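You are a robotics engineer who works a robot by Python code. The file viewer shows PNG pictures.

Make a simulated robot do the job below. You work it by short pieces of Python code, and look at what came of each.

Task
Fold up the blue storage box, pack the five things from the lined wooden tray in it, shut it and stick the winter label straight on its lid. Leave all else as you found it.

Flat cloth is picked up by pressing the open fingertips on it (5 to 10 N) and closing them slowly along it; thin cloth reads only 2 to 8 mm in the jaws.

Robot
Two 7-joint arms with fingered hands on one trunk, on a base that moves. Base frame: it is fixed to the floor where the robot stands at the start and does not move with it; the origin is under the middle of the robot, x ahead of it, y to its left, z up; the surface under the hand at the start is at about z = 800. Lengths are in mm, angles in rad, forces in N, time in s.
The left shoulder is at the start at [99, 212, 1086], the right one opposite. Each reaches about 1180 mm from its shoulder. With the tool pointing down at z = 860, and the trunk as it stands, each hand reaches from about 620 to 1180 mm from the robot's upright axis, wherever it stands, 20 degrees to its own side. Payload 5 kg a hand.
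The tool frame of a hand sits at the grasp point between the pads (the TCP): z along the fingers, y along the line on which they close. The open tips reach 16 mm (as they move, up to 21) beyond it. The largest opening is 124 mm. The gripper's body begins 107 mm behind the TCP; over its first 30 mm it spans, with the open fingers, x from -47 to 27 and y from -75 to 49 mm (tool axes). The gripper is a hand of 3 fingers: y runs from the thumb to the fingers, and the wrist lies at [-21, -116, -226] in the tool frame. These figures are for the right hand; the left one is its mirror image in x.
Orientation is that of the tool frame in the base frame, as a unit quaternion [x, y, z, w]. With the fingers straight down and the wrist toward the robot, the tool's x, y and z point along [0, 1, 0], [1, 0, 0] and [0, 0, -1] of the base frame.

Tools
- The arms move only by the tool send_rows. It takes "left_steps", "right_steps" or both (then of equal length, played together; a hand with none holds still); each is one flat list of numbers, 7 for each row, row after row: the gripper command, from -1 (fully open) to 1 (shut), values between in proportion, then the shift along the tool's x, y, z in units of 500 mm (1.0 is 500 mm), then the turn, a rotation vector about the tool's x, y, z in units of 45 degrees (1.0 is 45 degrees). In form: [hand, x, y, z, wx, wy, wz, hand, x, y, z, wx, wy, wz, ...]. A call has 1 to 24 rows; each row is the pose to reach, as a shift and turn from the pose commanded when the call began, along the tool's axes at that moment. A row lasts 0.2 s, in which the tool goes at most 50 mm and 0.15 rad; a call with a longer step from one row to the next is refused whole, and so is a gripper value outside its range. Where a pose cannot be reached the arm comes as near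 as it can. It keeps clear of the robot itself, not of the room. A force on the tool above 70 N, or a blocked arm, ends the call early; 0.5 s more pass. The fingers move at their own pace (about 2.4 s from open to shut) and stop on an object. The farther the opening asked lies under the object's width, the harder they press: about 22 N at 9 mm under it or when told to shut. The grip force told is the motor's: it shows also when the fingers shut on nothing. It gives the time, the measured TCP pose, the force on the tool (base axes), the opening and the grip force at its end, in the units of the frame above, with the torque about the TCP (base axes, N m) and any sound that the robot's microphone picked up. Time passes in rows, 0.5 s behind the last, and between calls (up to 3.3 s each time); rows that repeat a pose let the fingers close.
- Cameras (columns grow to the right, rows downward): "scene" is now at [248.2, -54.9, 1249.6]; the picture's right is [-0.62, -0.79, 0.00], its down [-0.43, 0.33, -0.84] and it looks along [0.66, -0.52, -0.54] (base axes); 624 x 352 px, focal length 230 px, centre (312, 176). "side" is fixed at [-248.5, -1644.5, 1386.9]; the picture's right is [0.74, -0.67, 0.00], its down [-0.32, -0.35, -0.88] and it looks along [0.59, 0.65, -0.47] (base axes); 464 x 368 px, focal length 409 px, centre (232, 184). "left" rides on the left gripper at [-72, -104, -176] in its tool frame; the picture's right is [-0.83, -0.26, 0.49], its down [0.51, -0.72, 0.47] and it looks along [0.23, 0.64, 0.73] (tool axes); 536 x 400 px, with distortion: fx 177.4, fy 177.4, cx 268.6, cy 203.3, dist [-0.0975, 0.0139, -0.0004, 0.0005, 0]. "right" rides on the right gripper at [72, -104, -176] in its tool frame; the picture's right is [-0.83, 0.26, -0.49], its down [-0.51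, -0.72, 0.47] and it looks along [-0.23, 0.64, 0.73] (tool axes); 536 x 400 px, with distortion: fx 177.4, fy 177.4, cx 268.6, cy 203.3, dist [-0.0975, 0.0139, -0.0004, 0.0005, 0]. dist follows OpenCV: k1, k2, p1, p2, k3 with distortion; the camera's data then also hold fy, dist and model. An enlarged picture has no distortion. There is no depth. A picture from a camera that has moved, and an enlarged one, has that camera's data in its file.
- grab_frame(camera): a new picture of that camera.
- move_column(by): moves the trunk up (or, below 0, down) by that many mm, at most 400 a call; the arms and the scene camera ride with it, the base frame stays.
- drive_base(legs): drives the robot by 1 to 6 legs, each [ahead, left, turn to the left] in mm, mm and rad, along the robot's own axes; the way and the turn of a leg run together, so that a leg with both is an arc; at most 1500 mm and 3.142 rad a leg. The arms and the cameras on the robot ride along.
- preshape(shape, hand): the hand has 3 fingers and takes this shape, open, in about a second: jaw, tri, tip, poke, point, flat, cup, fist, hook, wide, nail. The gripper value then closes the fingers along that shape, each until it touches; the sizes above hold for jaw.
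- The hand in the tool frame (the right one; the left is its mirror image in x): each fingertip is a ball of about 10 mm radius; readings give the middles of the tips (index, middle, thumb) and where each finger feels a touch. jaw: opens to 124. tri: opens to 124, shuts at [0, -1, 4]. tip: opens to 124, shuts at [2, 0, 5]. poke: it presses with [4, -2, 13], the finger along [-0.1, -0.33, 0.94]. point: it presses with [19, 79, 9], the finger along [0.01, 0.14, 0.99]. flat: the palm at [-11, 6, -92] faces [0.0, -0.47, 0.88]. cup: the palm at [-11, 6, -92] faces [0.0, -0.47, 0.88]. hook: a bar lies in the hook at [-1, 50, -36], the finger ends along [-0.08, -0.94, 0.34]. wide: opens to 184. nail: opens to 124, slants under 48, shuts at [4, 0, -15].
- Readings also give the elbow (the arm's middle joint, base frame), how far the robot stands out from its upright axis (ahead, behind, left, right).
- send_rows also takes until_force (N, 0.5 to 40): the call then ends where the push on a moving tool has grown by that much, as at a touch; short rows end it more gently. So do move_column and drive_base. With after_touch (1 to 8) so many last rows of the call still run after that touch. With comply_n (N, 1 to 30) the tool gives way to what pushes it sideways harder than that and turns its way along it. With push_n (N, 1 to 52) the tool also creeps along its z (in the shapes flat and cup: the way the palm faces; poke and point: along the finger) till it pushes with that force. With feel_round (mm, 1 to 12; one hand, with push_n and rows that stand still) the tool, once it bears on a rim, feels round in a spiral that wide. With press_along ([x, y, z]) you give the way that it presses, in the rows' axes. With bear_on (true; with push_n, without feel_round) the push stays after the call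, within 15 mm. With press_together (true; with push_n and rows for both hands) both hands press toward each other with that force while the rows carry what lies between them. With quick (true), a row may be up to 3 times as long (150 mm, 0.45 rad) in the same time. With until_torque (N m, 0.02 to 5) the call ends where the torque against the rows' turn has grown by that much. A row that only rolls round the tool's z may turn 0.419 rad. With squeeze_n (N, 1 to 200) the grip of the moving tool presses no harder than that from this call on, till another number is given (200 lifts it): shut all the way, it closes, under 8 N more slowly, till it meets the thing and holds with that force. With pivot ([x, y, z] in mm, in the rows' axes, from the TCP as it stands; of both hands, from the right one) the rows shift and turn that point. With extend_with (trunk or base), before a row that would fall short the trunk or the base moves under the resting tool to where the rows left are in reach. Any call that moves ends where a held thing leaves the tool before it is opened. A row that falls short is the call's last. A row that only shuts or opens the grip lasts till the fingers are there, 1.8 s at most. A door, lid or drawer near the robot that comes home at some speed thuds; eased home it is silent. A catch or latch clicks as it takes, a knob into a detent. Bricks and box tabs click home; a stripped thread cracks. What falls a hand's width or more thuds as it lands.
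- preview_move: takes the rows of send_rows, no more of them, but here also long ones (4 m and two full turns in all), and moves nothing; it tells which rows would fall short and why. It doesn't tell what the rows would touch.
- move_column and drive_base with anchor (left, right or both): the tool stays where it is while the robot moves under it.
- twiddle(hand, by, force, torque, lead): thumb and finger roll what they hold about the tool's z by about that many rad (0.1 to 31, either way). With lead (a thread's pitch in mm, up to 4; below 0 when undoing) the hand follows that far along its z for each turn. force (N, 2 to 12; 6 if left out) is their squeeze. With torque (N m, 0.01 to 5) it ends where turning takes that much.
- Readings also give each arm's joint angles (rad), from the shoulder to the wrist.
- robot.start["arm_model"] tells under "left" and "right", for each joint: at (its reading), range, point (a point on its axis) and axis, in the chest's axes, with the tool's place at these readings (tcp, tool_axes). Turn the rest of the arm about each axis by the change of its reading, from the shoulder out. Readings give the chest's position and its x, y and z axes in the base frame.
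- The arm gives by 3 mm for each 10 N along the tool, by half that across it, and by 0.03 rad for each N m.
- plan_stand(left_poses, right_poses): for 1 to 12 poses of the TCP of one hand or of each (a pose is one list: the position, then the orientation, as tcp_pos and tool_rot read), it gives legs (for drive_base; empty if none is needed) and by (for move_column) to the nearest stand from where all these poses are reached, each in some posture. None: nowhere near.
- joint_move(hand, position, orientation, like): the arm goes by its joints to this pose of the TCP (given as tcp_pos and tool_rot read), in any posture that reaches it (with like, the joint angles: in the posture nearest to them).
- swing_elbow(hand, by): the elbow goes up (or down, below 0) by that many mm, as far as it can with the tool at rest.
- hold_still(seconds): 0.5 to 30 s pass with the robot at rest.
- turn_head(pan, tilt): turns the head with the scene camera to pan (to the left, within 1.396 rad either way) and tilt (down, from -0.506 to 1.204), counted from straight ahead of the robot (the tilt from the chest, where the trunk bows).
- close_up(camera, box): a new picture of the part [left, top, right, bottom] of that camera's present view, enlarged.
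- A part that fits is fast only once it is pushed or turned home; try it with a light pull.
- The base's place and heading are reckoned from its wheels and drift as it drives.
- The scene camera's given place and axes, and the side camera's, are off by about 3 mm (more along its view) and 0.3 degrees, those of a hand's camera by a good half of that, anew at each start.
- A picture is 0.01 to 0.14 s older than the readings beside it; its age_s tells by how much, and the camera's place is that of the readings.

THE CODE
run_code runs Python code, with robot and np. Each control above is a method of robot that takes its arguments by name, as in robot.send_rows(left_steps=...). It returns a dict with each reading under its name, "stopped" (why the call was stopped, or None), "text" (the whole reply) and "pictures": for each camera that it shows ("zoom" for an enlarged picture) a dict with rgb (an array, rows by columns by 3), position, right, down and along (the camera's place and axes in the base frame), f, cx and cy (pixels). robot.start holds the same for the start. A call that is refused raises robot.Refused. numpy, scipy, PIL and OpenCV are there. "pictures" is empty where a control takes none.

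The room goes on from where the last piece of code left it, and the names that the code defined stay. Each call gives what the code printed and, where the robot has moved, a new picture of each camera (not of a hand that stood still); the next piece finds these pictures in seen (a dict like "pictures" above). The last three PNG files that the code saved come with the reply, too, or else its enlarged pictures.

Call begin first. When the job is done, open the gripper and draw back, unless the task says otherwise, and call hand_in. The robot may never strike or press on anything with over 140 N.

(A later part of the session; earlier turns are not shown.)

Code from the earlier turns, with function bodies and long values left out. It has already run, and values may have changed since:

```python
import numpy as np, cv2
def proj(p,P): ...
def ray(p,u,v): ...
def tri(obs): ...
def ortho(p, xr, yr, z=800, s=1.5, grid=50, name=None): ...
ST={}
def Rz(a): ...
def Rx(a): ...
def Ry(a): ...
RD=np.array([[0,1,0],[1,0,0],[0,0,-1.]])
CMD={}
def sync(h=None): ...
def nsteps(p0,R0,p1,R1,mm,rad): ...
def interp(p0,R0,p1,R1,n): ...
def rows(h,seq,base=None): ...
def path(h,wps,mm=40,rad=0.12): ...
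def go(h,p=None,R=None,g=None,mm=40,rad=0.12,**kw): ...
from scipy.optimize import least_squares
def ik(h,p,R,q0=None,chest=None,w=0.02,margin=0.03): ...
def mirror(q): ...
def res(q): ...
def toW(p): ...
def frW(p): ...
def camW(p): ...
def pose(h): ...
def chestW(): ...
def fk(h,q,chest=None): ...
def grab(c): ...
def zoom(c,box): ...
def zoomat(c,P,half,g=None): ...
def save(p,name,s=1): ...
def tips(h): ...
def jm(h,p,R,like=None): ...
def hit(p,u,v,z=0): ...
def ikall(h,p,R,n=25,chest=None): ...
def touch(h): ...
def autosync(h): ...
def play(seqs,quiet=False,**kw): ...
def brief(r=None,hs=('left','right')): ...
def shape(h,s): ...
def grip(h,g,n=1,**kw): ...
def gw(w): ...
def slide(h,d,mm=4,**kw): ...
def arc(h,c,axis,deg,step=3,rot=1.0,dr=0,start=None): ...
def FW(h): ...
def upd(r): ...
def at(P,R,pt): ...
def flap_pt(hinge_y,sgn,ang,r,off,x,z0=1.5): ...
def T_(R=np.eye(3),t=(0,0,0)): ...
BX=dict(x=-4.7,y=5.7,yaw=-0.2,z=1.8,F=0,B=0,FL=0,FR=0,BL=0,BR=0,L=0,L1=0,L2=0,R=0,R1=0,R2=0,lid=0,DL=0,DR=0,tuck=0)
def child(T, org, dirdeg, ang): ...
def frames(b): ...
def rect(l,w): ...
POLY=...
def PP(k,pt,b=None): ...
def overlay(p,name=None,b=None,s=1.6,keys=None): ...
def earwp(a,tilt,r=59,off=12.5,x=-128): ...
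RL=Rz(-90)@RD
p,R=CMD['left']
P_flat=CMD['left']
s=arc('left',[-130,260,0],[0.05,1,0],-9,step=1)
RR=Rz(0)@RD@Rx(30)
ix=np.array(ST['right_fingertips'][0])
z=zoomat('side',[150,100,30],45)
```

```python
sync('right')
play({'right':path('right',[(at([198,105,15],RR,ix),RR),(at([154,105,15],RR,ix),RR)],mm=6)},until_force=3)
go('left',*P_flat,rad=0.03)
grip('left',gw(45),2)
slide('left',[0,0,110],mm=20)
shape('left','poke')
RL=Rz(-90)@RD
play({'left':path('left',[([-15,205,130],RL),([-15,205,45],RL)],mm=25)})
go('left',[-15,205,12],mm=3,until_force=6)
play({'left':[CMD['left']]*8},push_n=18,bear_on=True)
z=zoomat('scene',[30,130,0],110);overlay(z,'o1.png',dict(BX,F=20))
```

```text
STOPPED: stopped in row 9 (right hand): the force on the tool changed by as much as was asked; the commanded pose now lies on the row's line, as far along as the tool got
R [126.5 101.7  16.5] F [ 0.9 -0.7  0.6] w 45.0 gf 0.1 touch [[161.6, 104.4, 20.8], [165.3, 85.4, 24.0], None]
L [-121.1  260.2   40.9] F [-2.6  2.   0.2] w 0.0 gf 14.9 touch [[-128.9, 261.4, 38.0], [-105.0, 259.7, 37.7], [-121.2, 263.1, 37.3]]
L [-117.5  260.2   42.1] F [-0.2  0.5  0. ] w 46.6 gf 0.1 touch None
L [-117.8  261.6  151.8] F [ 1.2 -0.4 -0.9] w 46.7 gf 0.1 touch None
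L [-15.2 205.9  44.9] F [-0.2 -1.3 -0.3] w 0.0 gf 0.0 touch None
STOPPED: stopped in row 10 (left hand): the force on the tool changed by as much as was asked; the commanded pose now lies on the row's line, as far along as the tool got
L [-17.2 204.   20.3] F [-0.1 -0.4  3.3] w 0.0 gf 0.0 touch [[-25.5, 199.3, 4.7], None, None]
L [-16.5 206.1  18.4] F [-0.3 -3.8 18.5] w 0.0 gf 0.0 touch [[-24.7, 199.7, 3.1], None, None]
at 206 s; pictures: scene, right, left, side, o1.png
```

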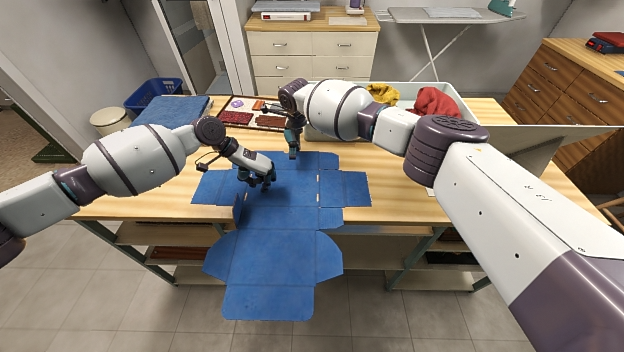

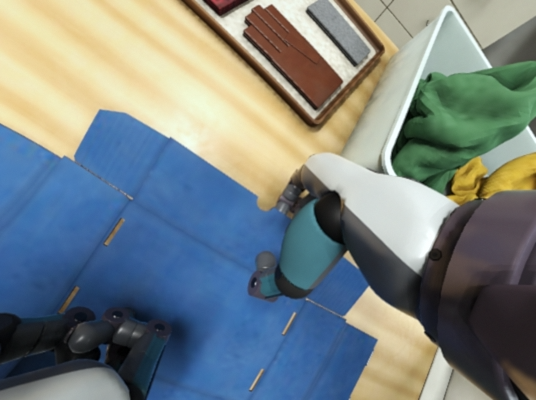

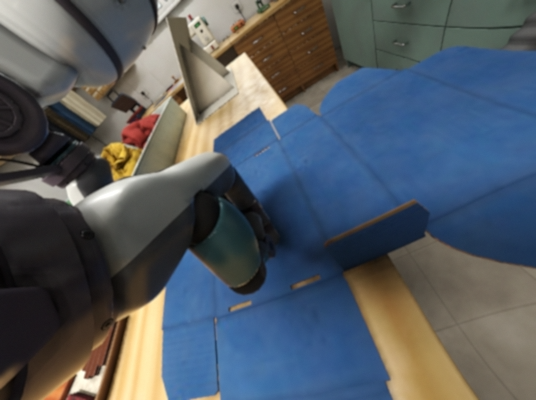

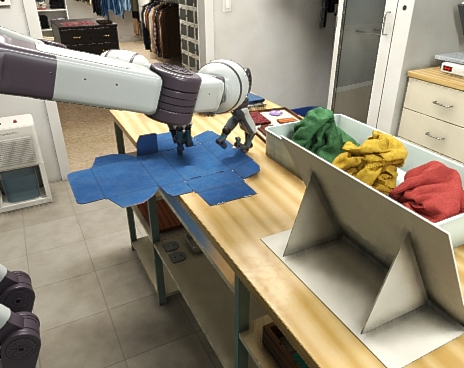

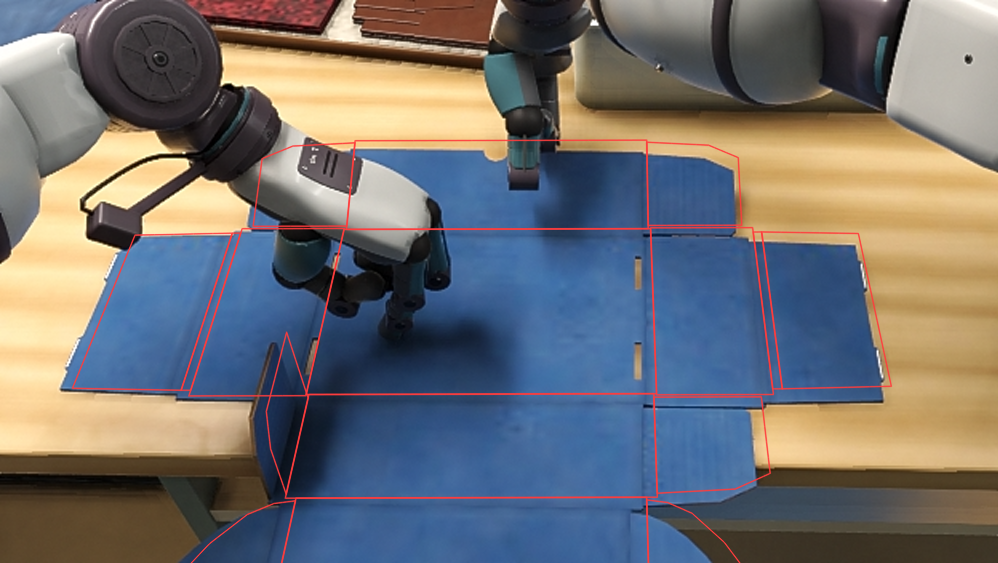

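```python
brief();print(tips('right').round(1))
BX.update(x=-1.5,y=141.5,yaw=-3.3,F=14)
z=zoomat('scene',[30,130,0],110);overlay(z,'o1.png')
z=zoomat('side',[150,100,30],25);save(z,'o2.png',1.5)
z=zoomat('right',[160,105,20],50);save(z,'o3.png',1.3)
```

```text
L [-16.5 206.1  18.4] F [-0.3 -3.8 18.5] w 0.0 gf 0.0 touch [[-24.7, 199.7, 3.1], None, None]
R [124.4 103.   15.7] F [ 0.3  0.7 -3.5] w 44.8 gf 0.1 touch [[157.5, 106.4, 19.8], None, None]
[[159.4 105.9  12.8]
 [149.4  89.6  66.5]
 [104.5 105.8  48.2]]
at 206 s; pictures: o1.png, o2.png, o3.png
```

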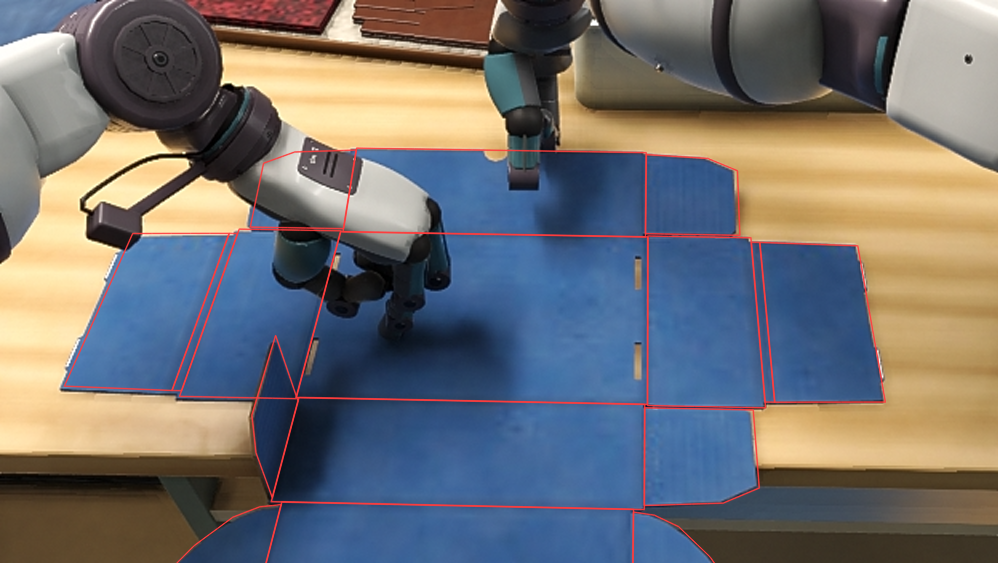

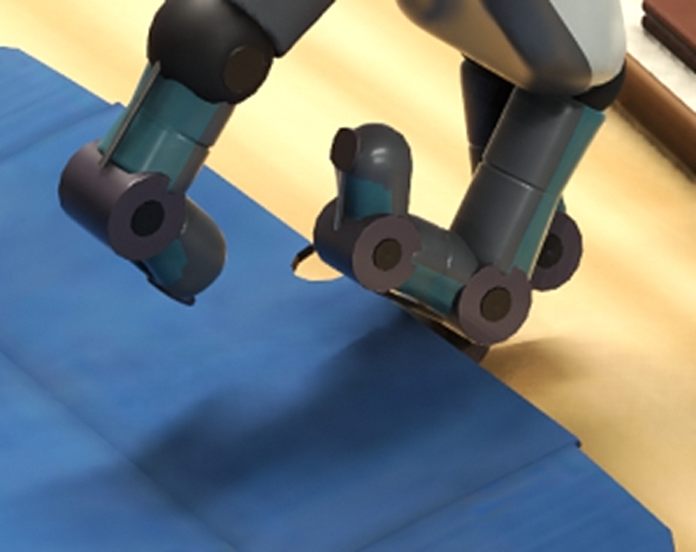

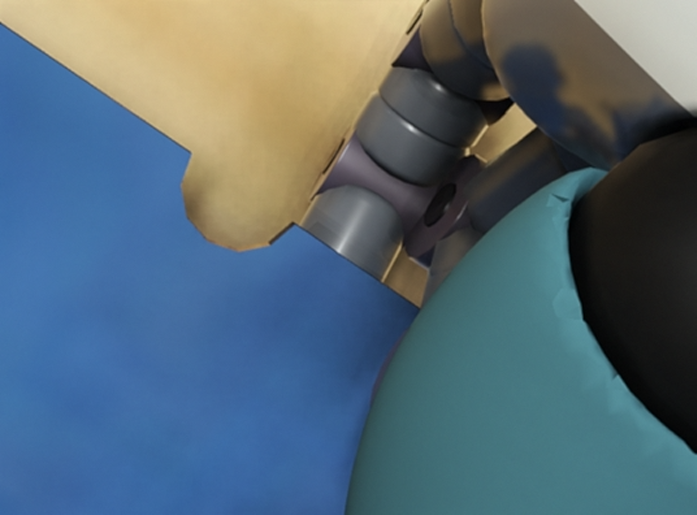

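```python
def onp(k,ang,r,t,off,b=None):
    # ball centre behind the outer face of panel k, at hinge angle ang
    return PP(k,(r,t,-off),dict(b or BX,**{k:ang}))
print(onp('F',16,80,-31,11))
def fwp(a): return (at(onp('F',a,np.interp(a,[0,40,90,120],[80,79,73,70]),-31,11.3),RR,ix),RR)
for a0,a1 in[(20,46),(50,71),(75,91)]:
    wp=[fwp(a) for a in range(a0,a1,5)]
    r=play({'right':path('right',wp,mm=8)+[wp[-1]]*4});print(FW('right').round(2),FW('left').round(1))
    if not ST.get('right_touch'): break
z=zoomat('side',[80,100,40],45);overlay(z,'o2.png',dict(BX,F=90))
```

```text
[158.87911814 101.20110917  13.27710981]
R [105.1 100.3  52.1] F [ 1.2 -0.7 -4.3] w 44.4 gf 0.1 touch [[135.9, 104.3, 55.1], None, None]
[ 2.26  0.24 -3.89] [-2.1 -4.7 16.4]
R [ 78.8 102.8  73. ] F [ 2.8  0.5 -2.6] w 43.8 gf 0.1 touch [[107.2, 107.5, 71.8], None, None]
[ 2.32 -0.04 -3.68] [-2.2 -4.  15.5]
R [ 53.9 103.   79.3] F [ 2.3 -0.1 -1.2] w 43.8 gf 0.0 touch [[79.8, 111.5, 69.7], None, None]
[ 3.09 -0.1  -1.36] [-2.5 -4.  16.5]
at 213 s; pictures: scene, right, left, side, o2.png
```

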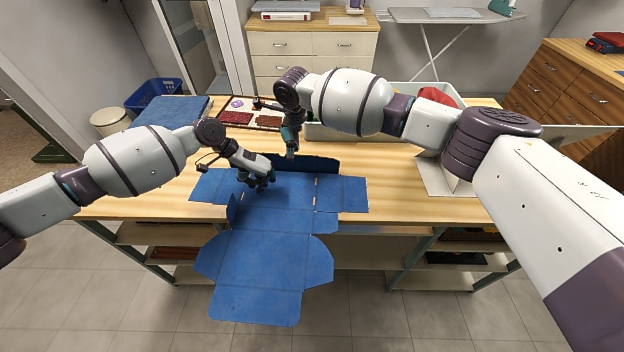

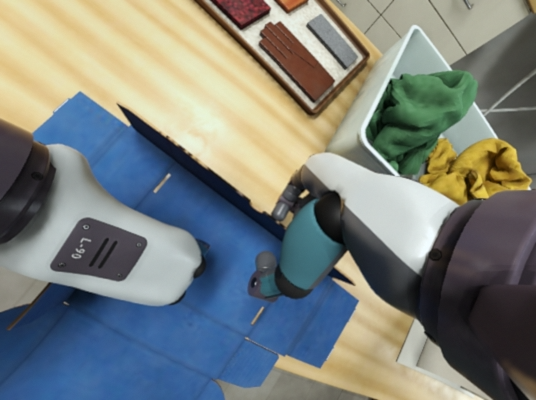

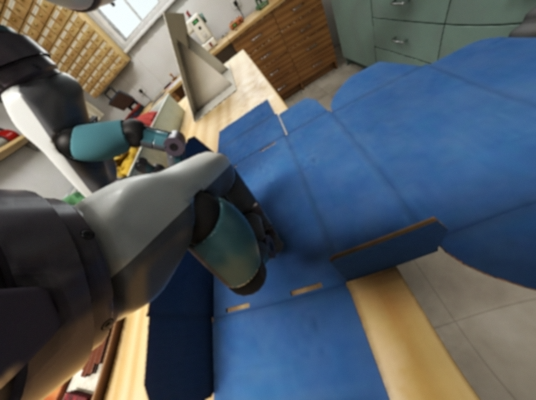

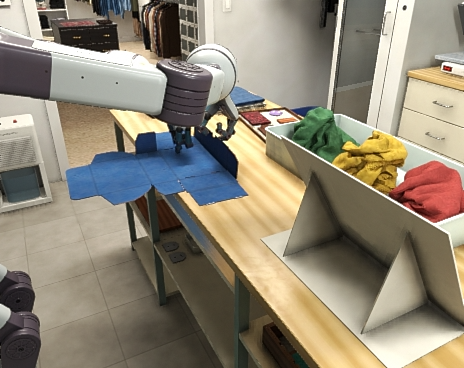

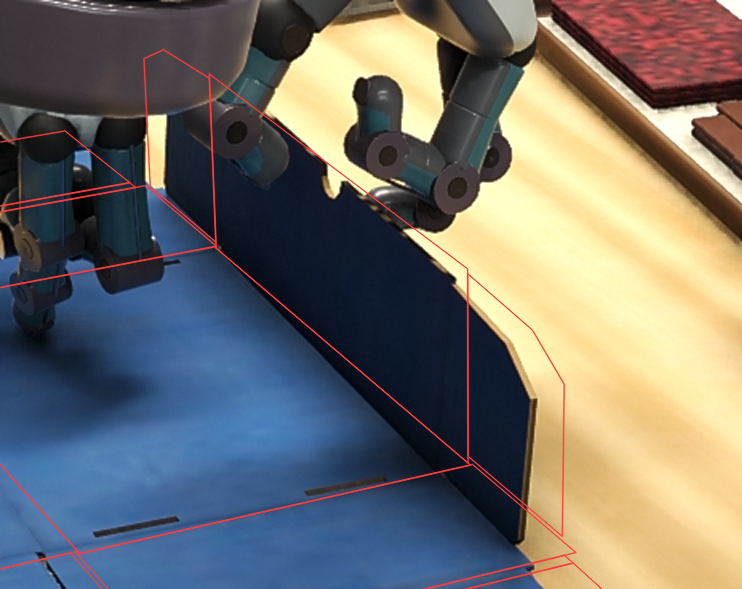

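```python
from scipy import ndimage
def bluemask(rgb):
    f=cv2.GaussianBlur(rgb.astype(np.float32),(0,0),0.8);r_,g_,b_=f[...,0],f[...,1],f[...,2]
    m=(b_>1.28*r_+3)&(b_>1.17*g_+2)
    m=cv2.morphologyEx(m.astype(np.uint8),cv2.MORPH_CLOSE,np.ones((5,5),np.uint8))
    return m>0
def samples(p,b,keys=None):
    F=frames(b);H,W=p['rgb'].shape[:2];M=np.zeros((H*2,W*2),np.uint8);S=[]
    for k,poly in POLY.items():
        q=np.array(poly,float);pts=[]
        for i in range(len(q)):
            a,c=q[i],q[(i+1)%len(q)];n=max(1,int(np.linalg.norm(c-a)/8));pts+=[a+(c-a)*t for t in (np.arange(n)+0.5)/n]+[c]
        pts=np.array(pts);L=np.c_[pts,np.zeros(len(pts)),np.ones(len(pts))]
        uv=proj(p,(L@F[k].T)[:,:3]);cv2.fillPoly(M,[np.round(np.clip(uv,-5000,5000)*2).astype(np.int32)],1)
        if keys is None or k in keys: S.append((k,L,uv))
    D=ndimage.distance_transform_edt(M)/2;out=[]
    for k,L,uv in S:
        ok=(uv[:,0]>3)&(uv[:,0]<W-4)&(uv[:,1]>3)&(uv[:,1]<H-4)
        i=np.where(ok)[0];d=D[np.round(uv[i,1]*2).astype(int),np.round(uv[i,0]*2).astype(int)]
        i=i[d<1.3]
        if len(i): out.append((k,L[i]))
    return out
def fit(ps,names,b=None,iters=(12,6,3,1.5),keys=None):
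    b=dict(b or BX);ps=ps if isinstance(ps,list) else [ps];SD=[]
    for p in ps:
        m=bluemask(p['rgb']);SD.append(np.where(m,-(ndimage.distance_transform_edt(m)-0.5),ndimage.distance_transform_edt(~m)-0.5))
    for sc in iters:
        SS=[samples(p,b,keys) for p in ps];x0=np.array([b[n] for n in names],float)
        def res(x):
            F=frames(dict(b,**dict(zip(names,x))));o=[]
            for p,S,sd in zip(ps,SS,SD):
                uv=proj(p,np.vstack([(L@F[k].T)[:,:3] for k,L in S]))
                o.append(ndimage.map_coordinates(sd,[uv[:,1],uv[:,0]],order=1,mode='nearest'))
            return np.r_[np.concatenate(o),0.02*(x-x0)]
        s=least_squares(lambda d:res(x0+d),np.zeros(len(x0)),loss='arctan',f_scale=sc,jac=lambda d:np.stack([(res(x0+d+0.3*e)-res(x0+d-0.3*e))/0.6 for e in np.eye(len(d))],1))
        b.update({n:float(v) for n,v in zip(names,x0+s.x)})
    print({n:round(b[n],1) for n in names},'inliers %.2f'%np.mean(np.abs(s.fun)<1.5));return b
sync('right');p,R=CMD['right']
play({'right':path('right',[(p+[45,0,-10],None),(p+[70,0,10],None),(p+[70,0,80],None),([60,-150,250],Rz(70)@RD)],mm=20)})
z=zoomat('scene',[-70,130,0],150);z2=zoomat('side',[0,130,0],100)
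BX=fit([z,z2],['x','y','yaw','F','BL'],dict(BX,yaw=-10,x=-8,F=47))
overlay(z,'o1.png');overlay(z2,'o2.png');
```

```text
R [  59.7 -148.9  248.5] F [-0.3 -0.8  0.2] w 44.9 gf 0.1 touch None
{'x': -9.3, 'y': 152.8, 'yaw': -6.4, 'F': 31.2, 'BL': 94.1} inliers 0.47
at 219 s; pictures: scene, right, side, o1.png, o2.png
```

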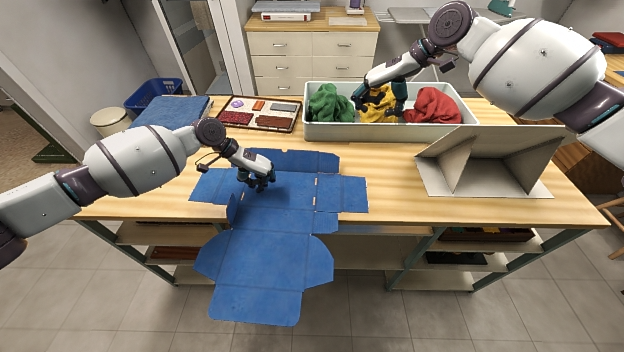

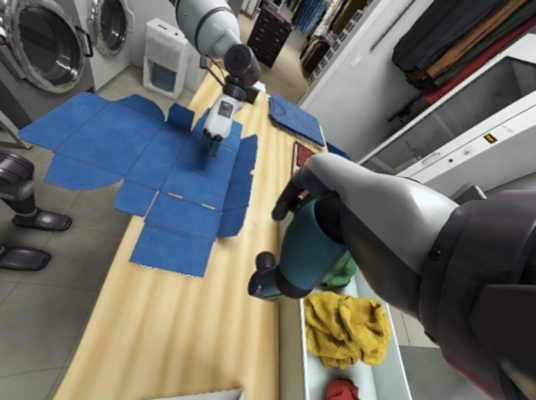

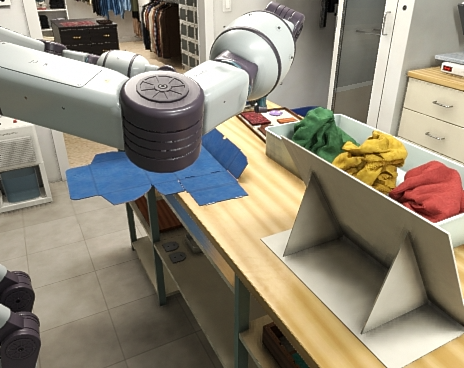

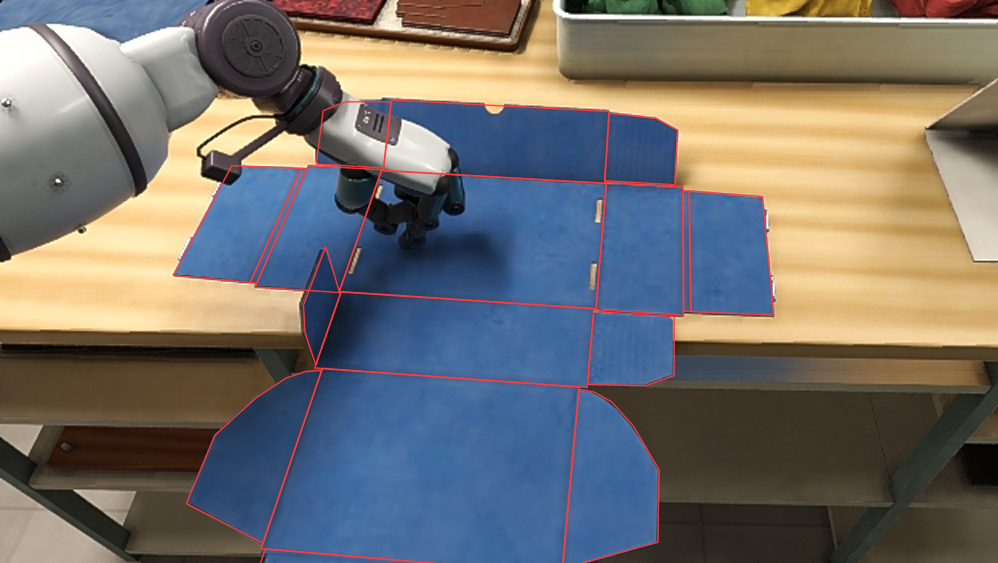

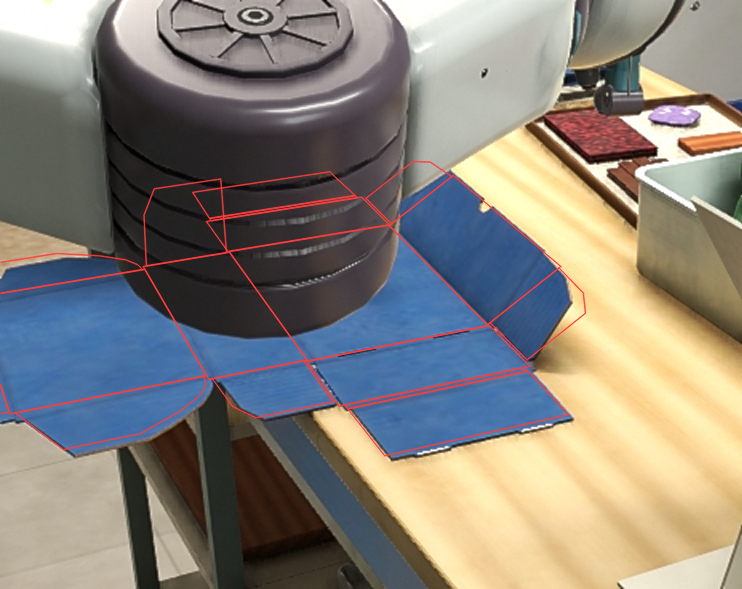

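```python
BX=fit([z],['x','y','yaw']);BX['F']=42
def calib_side(p,b):
    m=bluemask(p['rgb']);sd=np.where(m,-(ndimage.distance_transform_edt(m)-0.5),ndimage.distance_transform_edt(~m)-0.5)
    F=frames(b);P=np.vstack([(L@F[k].T)[:,:3] for k,L in samples(p,b,['R2','R','BR','DR','tuck','DL'])])
    def res(d):
        uv=proj(p,P-d[0]*p['right']-d[1]*p['down']);return ndimage.map_coordinates(sd,[uv[:,1],uv[:,0]],order=1,mode='nearest')
    s=least_squares(res,np.zeros(2),loss='arctan',f_scale=3,diff_step=None,jac=lambda d:np.stack([(res(d+0.3*e)-res(d-0.3*e))/0.6 for e in np.eye(2)],1))
    return s.x[0]*p['right']+s.x[1]*p['down']
SOFF=calib_side(z2,BX);print(SOFF)
def side(P,half):
    z=zoomat('side',P,half);z['position']=z['position']+SOFF;return z
def BP(x,y,z=0): return Rz(BX['yaw'])@np.array([x,y,z],float)+[BX['x'],BX['y'],0]
def RB(yaw,tilt=0): return Rz(BX['yaw']+yaw)@RD@Rx(tilt)
def press(h,P,R,n=18,zs=40,zt=8):
    play({h:path(h,[([P[0],P[1],zs],R)],mm=25)},quiet=True)
    go(h,[P[0],P[1],zt],mm=4,until_force=5,quiet=True)
    return play({h:[CMD[h]]*8},push_n=n,bear_on=True)
def lift(h,dz=60,mm=20):
    sync(h);slide(h,[0,0,12],mm=8,quiet=True);sync(h);return slide(h,[0,0,dz-12],mm=mm)
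lift('left',70);shape('left','jaw')
press('left',BP(-52,0),RB(-90,-1),n=20)
shape('right','poke')
pk=np.array([4.6,2.3,5.1]);RR=RB(90)
def fwp(a,k='F',t=15):
    if a<90: P=PP(k,(83,t,0),dict(BX,**{k:a}))+Rz(BX['yaw'])@np.array([11.5,0,-14])
    else: P=onp(k,a,69,t,11.5)
    return (at(P,RR,pk),RR)
p,_=fwp(35)
play({'right':path('right',[(p+[15,-30,120],RR),(p+[15,0,70],RR),(p+[15,0,5],RR)],mm=30)})
for a0,a1 in[(40,91),(95,116),(120,131)]:
    wp=[fwp(a,t=-25) for a in range(a0,a1,5)]
    r=play({'right':path('right',wp,mm=8)+[wp[-1]]*4});print(FW('right').round(2),FW('left').round(1))
    if not ST.get('right_touch'): break
z2=side([60,130,40],50);overlay(z2,'o2.png',dict(BX,F=130));
```

```text
{'x': -9.6, 'y': 152.8, 'yaw': -6.5} inliers 0.71
[-4.41264376  4.29613699  2.71660835]
L [-13.7 211.9  73. ] F [0.4 0.2 0.1] w 0.0 gf 0.0 touch None
L [-61.1 159.2  16.1] F [-2.5  6.5 20.6] w 113.8 gf 0.0 touch [None, [-58.6, 81.6, 2.0], [-56.0, 238.4, 2.7]]
R [173.3 146.   46.3] F [-0.5 -0.1 -0.1] w 0.0 gf 0.1 touch None
R [ 86.4 115.5  75. ] F [2.7 0.4 0.1] w 0.0 gf 0.1 touch [[73.5, 123.4, 84.5], None, None]
[2.99 0.65 0.69] [-0.9  3.4 20.4]
R [ 56.2 117.7  73.8] F [4.3 0.5 0.9] w 0.0 gf 0.1 touch [[47.5, 122.6, 62.2], None, None]
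[ 3.97  0.11 -0.08] [-1.9  3.5 20.4]
R [ 39.5 118.7  66.6] F [4.  0.1 1.8] w 0.0 gf 0.1 touch [[32.0, 124.5, 51.8], None, None]
[ 4.19 -0.39  2.04] [-2.1  3.7 21.1]
at 245 s; pictures: scene, right, left, side, o2.png
```

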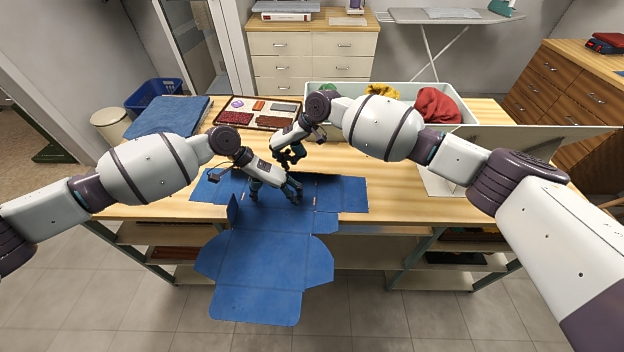

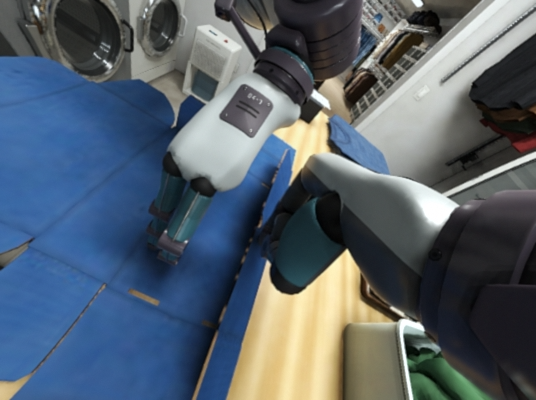

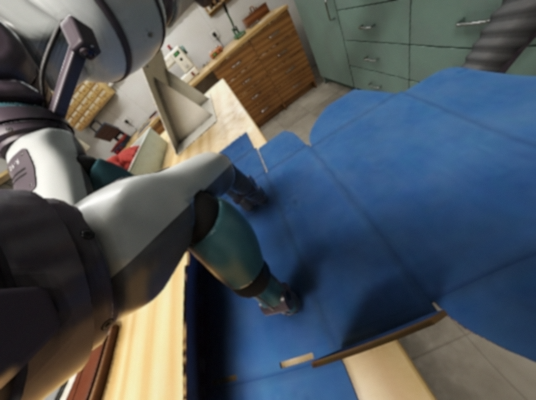

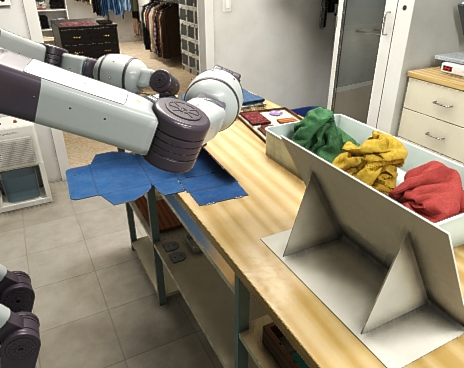

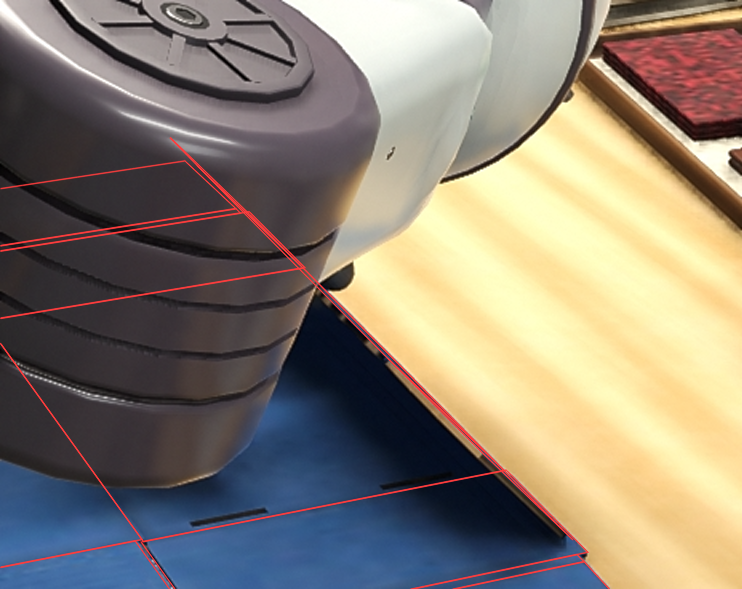

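```python
wp=[fwp(a,t=-25) for a in (133,)]
play({'right':path('right',wp,mm=8)+[wp[-1]]*2})
wp=[fwp(a,t=-25) for a in range(130,75,-5)]
play({'right':path('right',wp,mm=8)});sync('right');p,R=CMD['right']
play({'right':path('right',[(p+[10,0,70],None),([30,-180,200],Rz(80)@RD)],mm=30)})
z=zoomat('scene',[-70,130,0],150);z2=side([60,60,30],60);z3=zoomat('right',[60,100,40],110)
BX=fit([z],['x','y','yaw'],dict(BX,F=90))
BX=fit([z2,z3],['F'],dict(BX,F=90),keys=['F','FR','FL'])
overlay(z,'o1.png');overlay(z2,'o2.png');overlay(z3,'o3.png');
```

```text
R [ 36.5 119.4  65.4] F [ 2.7 -1.8  3.1] w 0.0 gf 0.1 touch [[29.1, 124.9, 51.1], None, None]
R [100.8 112.3  73.3] F [-0.4  0.7  0.6] w 0.0 gf 0.1 touch None
R [  30.4 -179.4  200.9] F [0.4 0.3 0. ] w 0.0 gf 0.0 touch None
{'x': -9.5, 'y': 152.4, 'yaw': -6.5} inliers 0.59
{'F': 104.8} inliers 0.51
at 259 s; pictures: scene, right, side, o1.png, o2.png, o3.png
```

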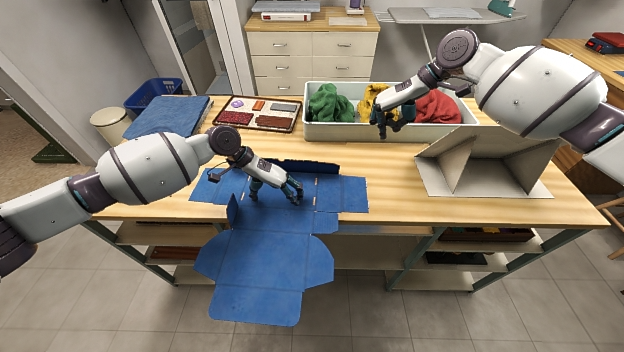

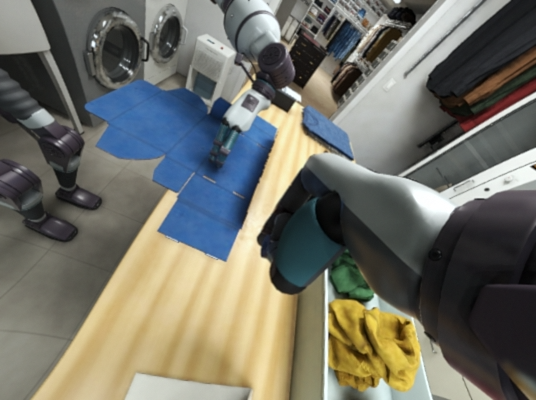

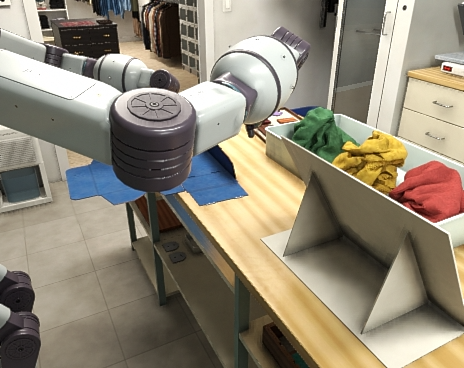

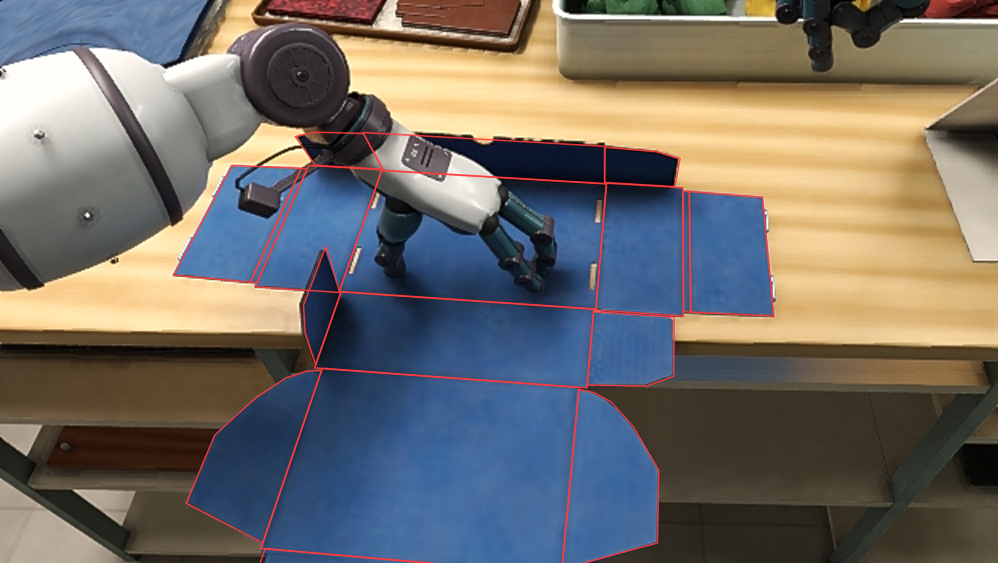

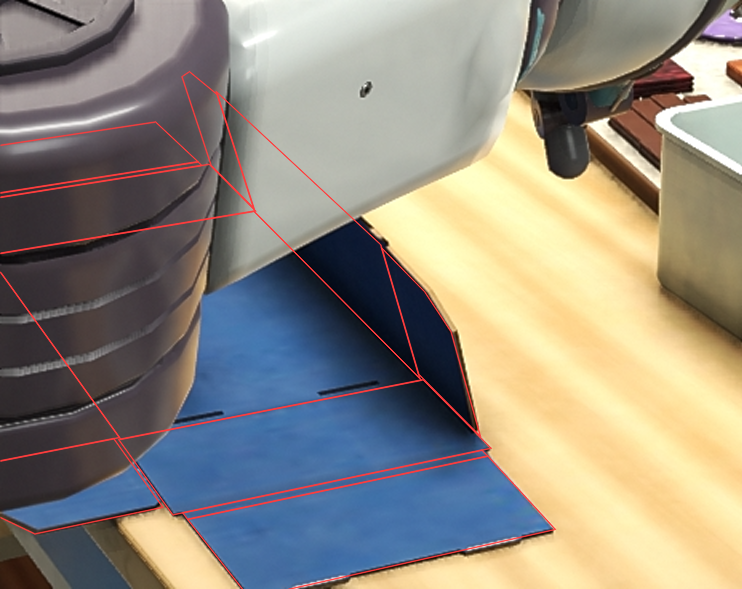

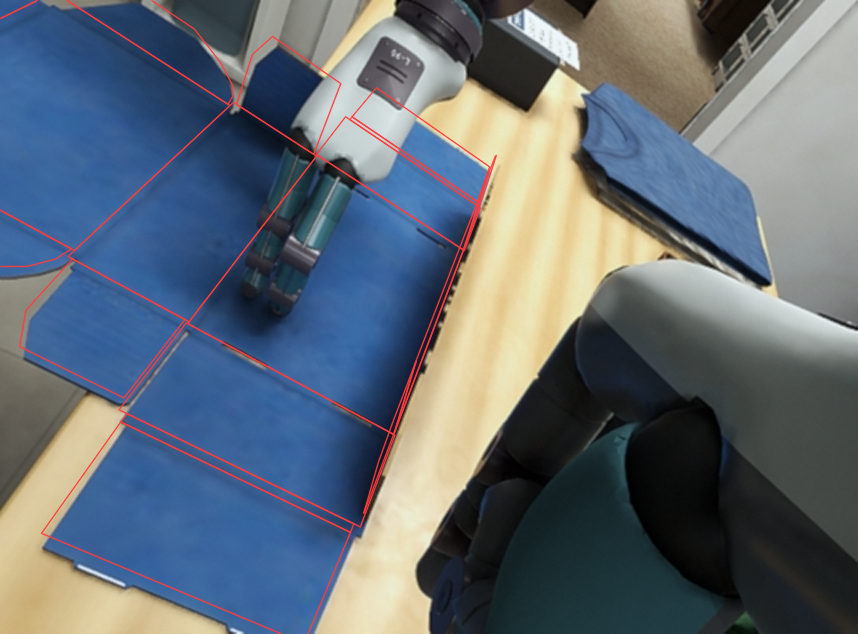

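```python
def inwp(a,t=-90,k='F',r=72):
    return (at(onp(k,a,r,t,-11.5),RR,pk),RR)
p,_=inwp(115)
play({'right':path('right',[(p+[0,0,90],RR),(p,RR)],mm=25)},until_force=4)
for a in (95,85,75,65):
    play({'right':path('right',[inwp(a)],mm=4)+[inwp(a)]*5});print(a,FW('right').round(2))
play({'right':path('right',[inwp(a) for a in(80,95,110)],mm=6)});sync('right');p,R=CMD['right']
play({'right':path('right',[(p+[0,0,70],None),([-20,-180,260],Rz(80)@RD)],mm=30)})
z2=side([60,60,30],60)
BX=fit([z2],['F'],dict(BX,F=95),keys=['F','FR','FL'])
overlay(z2,'o2.png');
```

```text
R [25.6 55.5 67.8] F [ 0.2 -0.1  0. ] w 0.0 gf 0.1 touch None
R [49.4 53.  78.4] F [-0.5  0.4 -0.3] w 0.0 gf 0.1 touch None
95 [ 0.07  0.05 -0.24]
R [62.1 51.6 81.1] F [-0.7  0.4  0.3] w 0.0 gf 0.1 touch [[66.1, 51.6, 76.9], None, None]
85 [-0.76  0.15 -0.38]
R [72.4 49.2 80.6] F [-1.3  0.2 -0.4] w 0.0 gf 0.1 touch [[76.2, 52.4, 67.8], None, None]
75 [-1.25  0.   -0.38]
R [86.1 48.4 77.8] F [-0.8  0.5  1.6] w 0.0 gf 0.1 touch [[87.3, 44.3, 65.5], None, None]
65 [-1.35  0.45  0.44]
R [30.4 54.2 72. ] F [0.3 0.7 0.8] w 0.0 gf 0.1 touch None
R [ -18.  -179.3  260.3] F [ 0.1 -0.2 -0.3] w 0.0 gf 0.1 touch None
{'F': 86.3} inliers 0.35
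at 292 s; pictures: scene, right, side, o2.png
```

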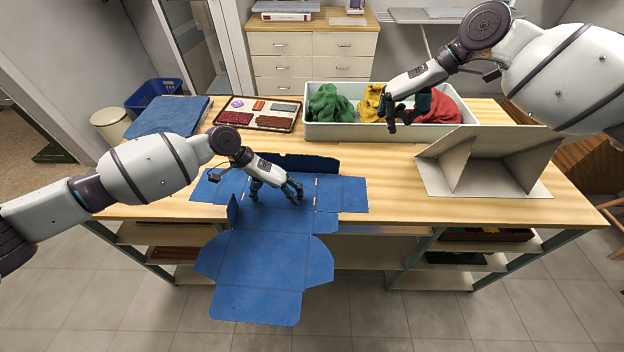

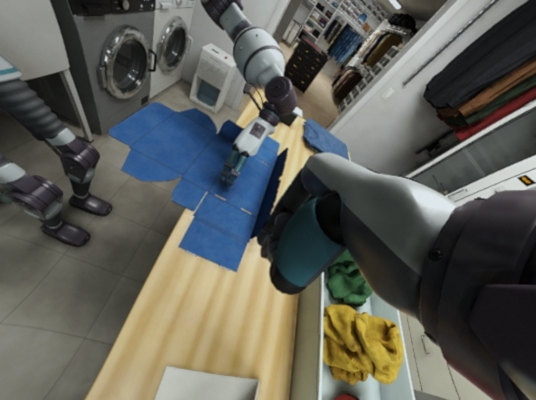

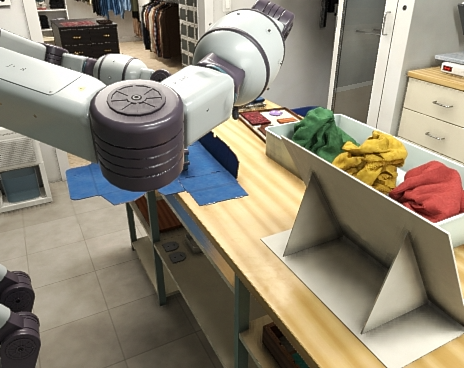

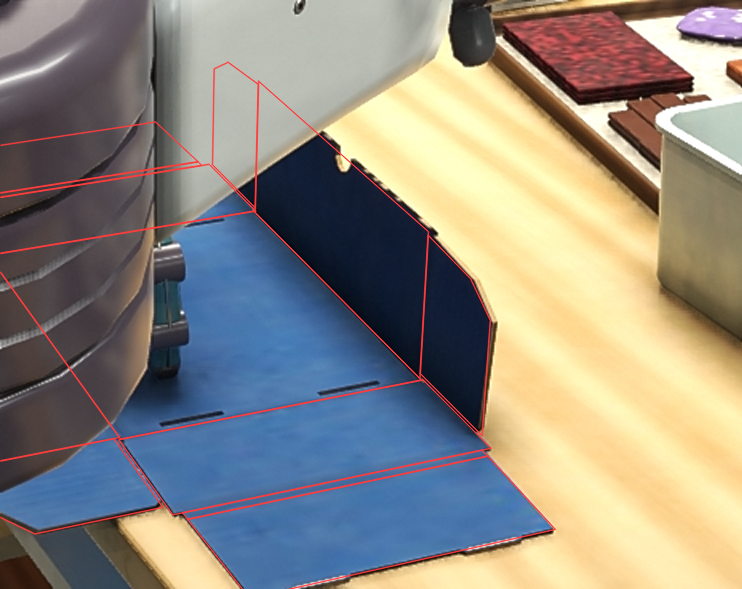

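```python
BX['F']=88
def earp(k,a,r=66,h=28,off=11.5):
    sg={'FR':1,'FL':-1,'BL':1,'BR':-1}[k]
    return onp(k,a,r,sg*h,off)
print(earp('FR',0).round(),earp('FR',90).round())
RR=RB(95)
p=at(earp('FR',-12),RR,pk)
play({'right':path('right',[(p+[0,0,130],RR),(p,RR)],mm=30)})
for a0,a1 in[(-8,25),(28,65),(68,109)]:
    wp=[(at(earp('FR',a),RR,pk),RR) for a in range(a0,a1,4)]
    r=play({'right':path('right',wp,mm=8)+[wp[-1]]*4});print(FW('right').round(2))
    if np.linalg.norm(FW('right'))>4: break
z=zoomat('scene',[40,40,30],50);overlay(z,'o1.png',dict(BX,FR=120));
```

```text
[ 63. -49.  29.] [-8. 14. 32.]
R [ 83.  -51.6  33.1] F [ 0.2 -1.  -0.2] w 0.0 gf 0.0 touch None
R [ 40.4 -48.3  35.5] F [ 6.7 -5.6  0.9] w 0.0 gf 0.1 touch [[29.1, -47.9, 28.4], None, None]
[ 6.84 -4.14  0.28]
at 301 s; pictures: scene, right, side, o1.png
```

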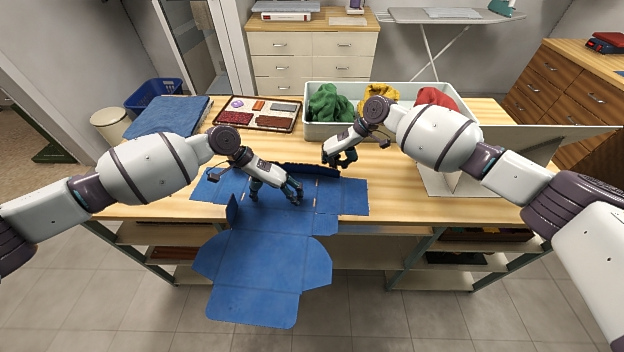

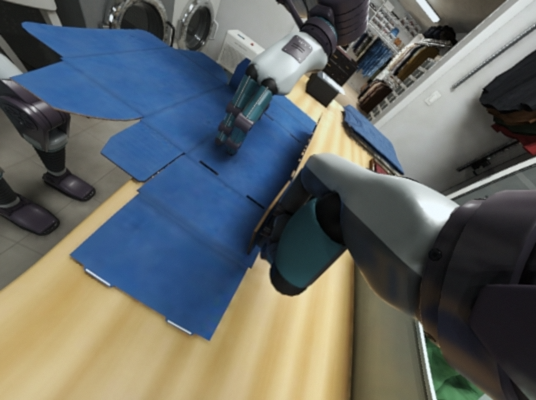

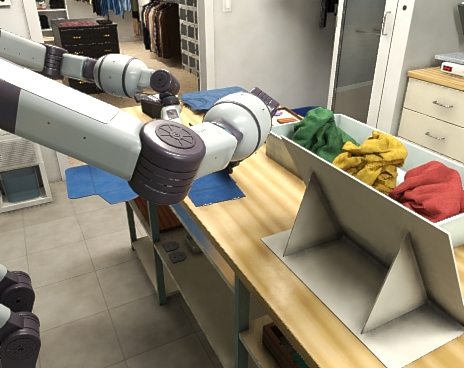

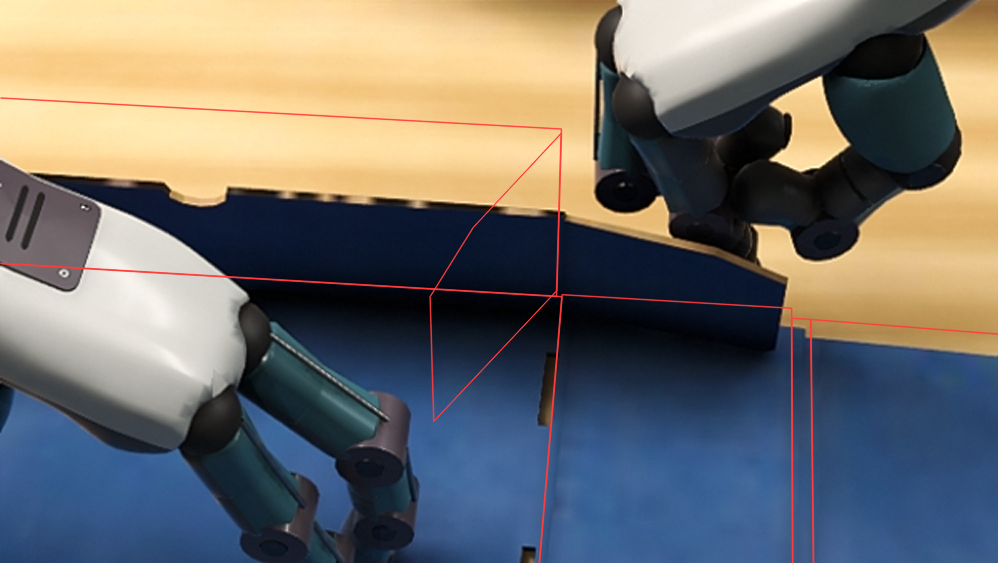

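```python
wp=[(at(earp('FR',a),RR,pk),RR) for a in range(20,-16,-5)]
play({'right':path('right',wp,mm=8)});sync('right');p,R=CMD['right']
play({'right':path('right',[(p+[0,0,90],None),([-20,-180,260],Rz(80)@RD)],mm=30)})
lift('left',150)
z=zoomat('scene',[-70,130,0],150);z2=side([60,60,30],60)
BX=fit([z],['x','y','yaw'],dict(BX,F=100,yaw=-8))
BX=fit([z,z2],['F','FR'],dict(BX,F=100),keys=['F','FR','FL'])
overlay(z,'o1.png');overlay(z2,'o2.png');
```

```text
R [ 82.6 -47.3  32.9] F [-0.3 -0.5  1. ] w 0.0 gf 0.1 touch None
R [ -21.2 -180.6  260.5] F [-0.5  0.3  0. ] w 0.0 gf 0.0 touch None
L [-62.7 158.6 155.9] F [ 0.2 -0.5  1.6] w 116.8 gf 0.0 touch None
{'x': -12.6, 'y': 150.5, 'yaw': -8.0} inliers 0.74
{'F': 97.2, 'FR': 3.1} inliers 0.44
at 314 s; pictures: scene, right, left, side, o1.png, o2.png
```

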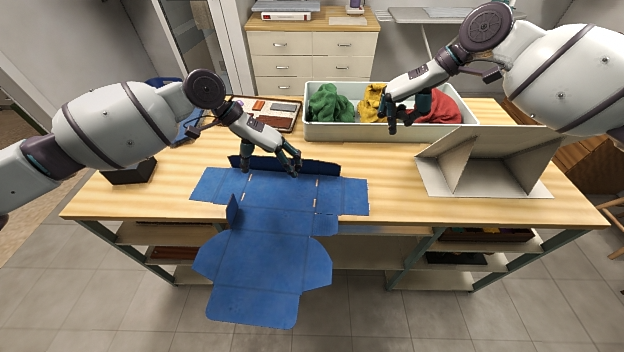

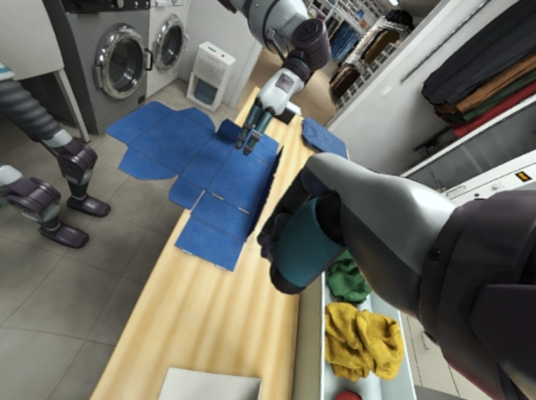

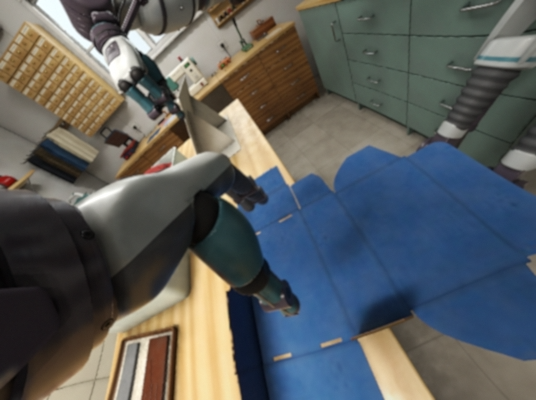

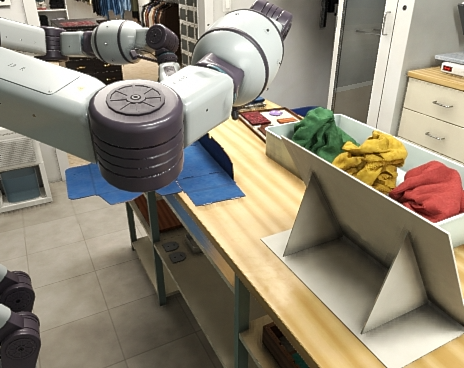

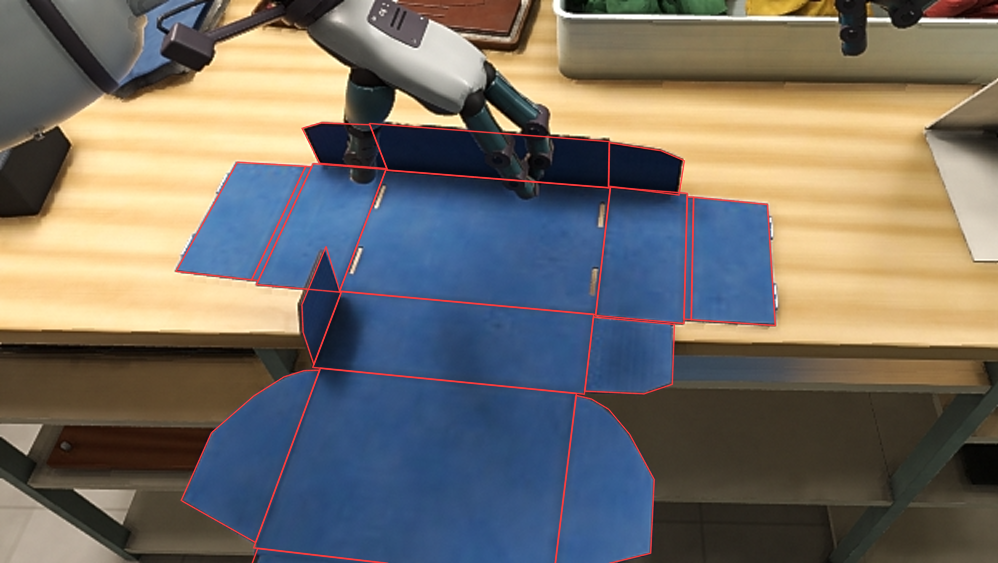

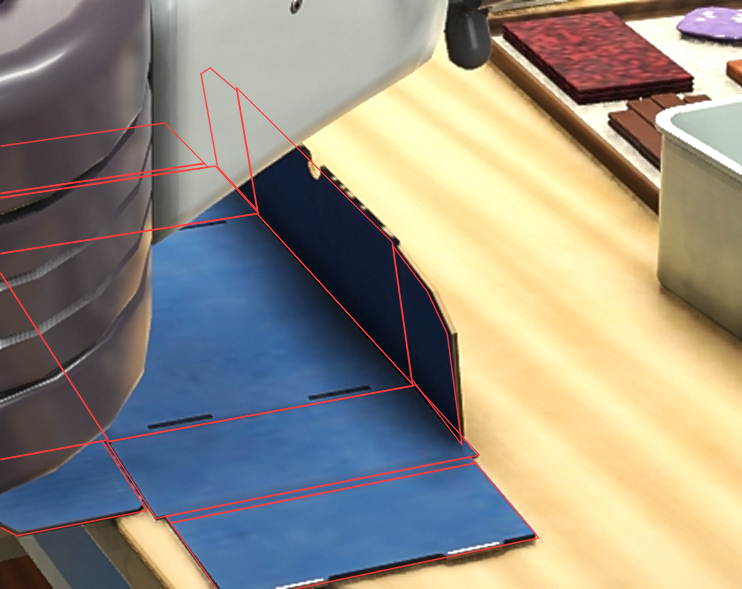

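```python
RL=RB(0)
P=BP(81,45,64)
print(ik('left',P,RL))
play({'left':path('left',[(P+[0,0,110],RL,gw(60))])})
go('left',P,mm=15,until_force=5)
grip('left',1.0,2,squeeze_n=22)
p,R=CMD['left']
go('left',p+[12,-8,0],Rz(5)@R,mm=4,rad=0.02)
z=zoomat('scene',[-70,130,0],150)
BX=fit([z],['x','y','yaw'],dict(BX,F=90,FR=0,yaw=-3,x=BX['x']+16,y=BX['y']-15))
overlay(z,'o1.png');
```

```text
(array([ 1.4113678 ,  0.76203837, -1.22390659,  1.7802117 ,  0.66249128,
       -1.17499662,  0.93637454]), np.float64(0.000170601260698244), np.float64(3.2298385129776135e-07))
L [ 75.9 182.6 175.4] F [ 0.8 -0.4 -0.1] w 60.1 gf 0.0 touch None
L [ 71.6 184.2  64.8] F [ 0.7 -0.4  0.1] w 60.1 gf 0.1 touch None
L [ 71.7 184.   64.6] F [ 0.3 -0.  -0.6] w 0.6 gf 22.4 touch [[71.2, 175.7, 59.6], [73.3, 198.8, 60.8], [69.0, 185.0, 61.5]]
L [ 84.1 176.2  64.4] F [-0.3  0.  -0.5] w 0.1 gf 22.4 touch [[82.2, 164.9, 59.6], [86.6, 192.1, 61.3], [80.7, 175.2, 61.8]]
{'x': -13.7, 'y': 146.3, 'yaw': -9.7} inliers 0.66
at 330 s; pictures: scene, left, side, o1.png
```

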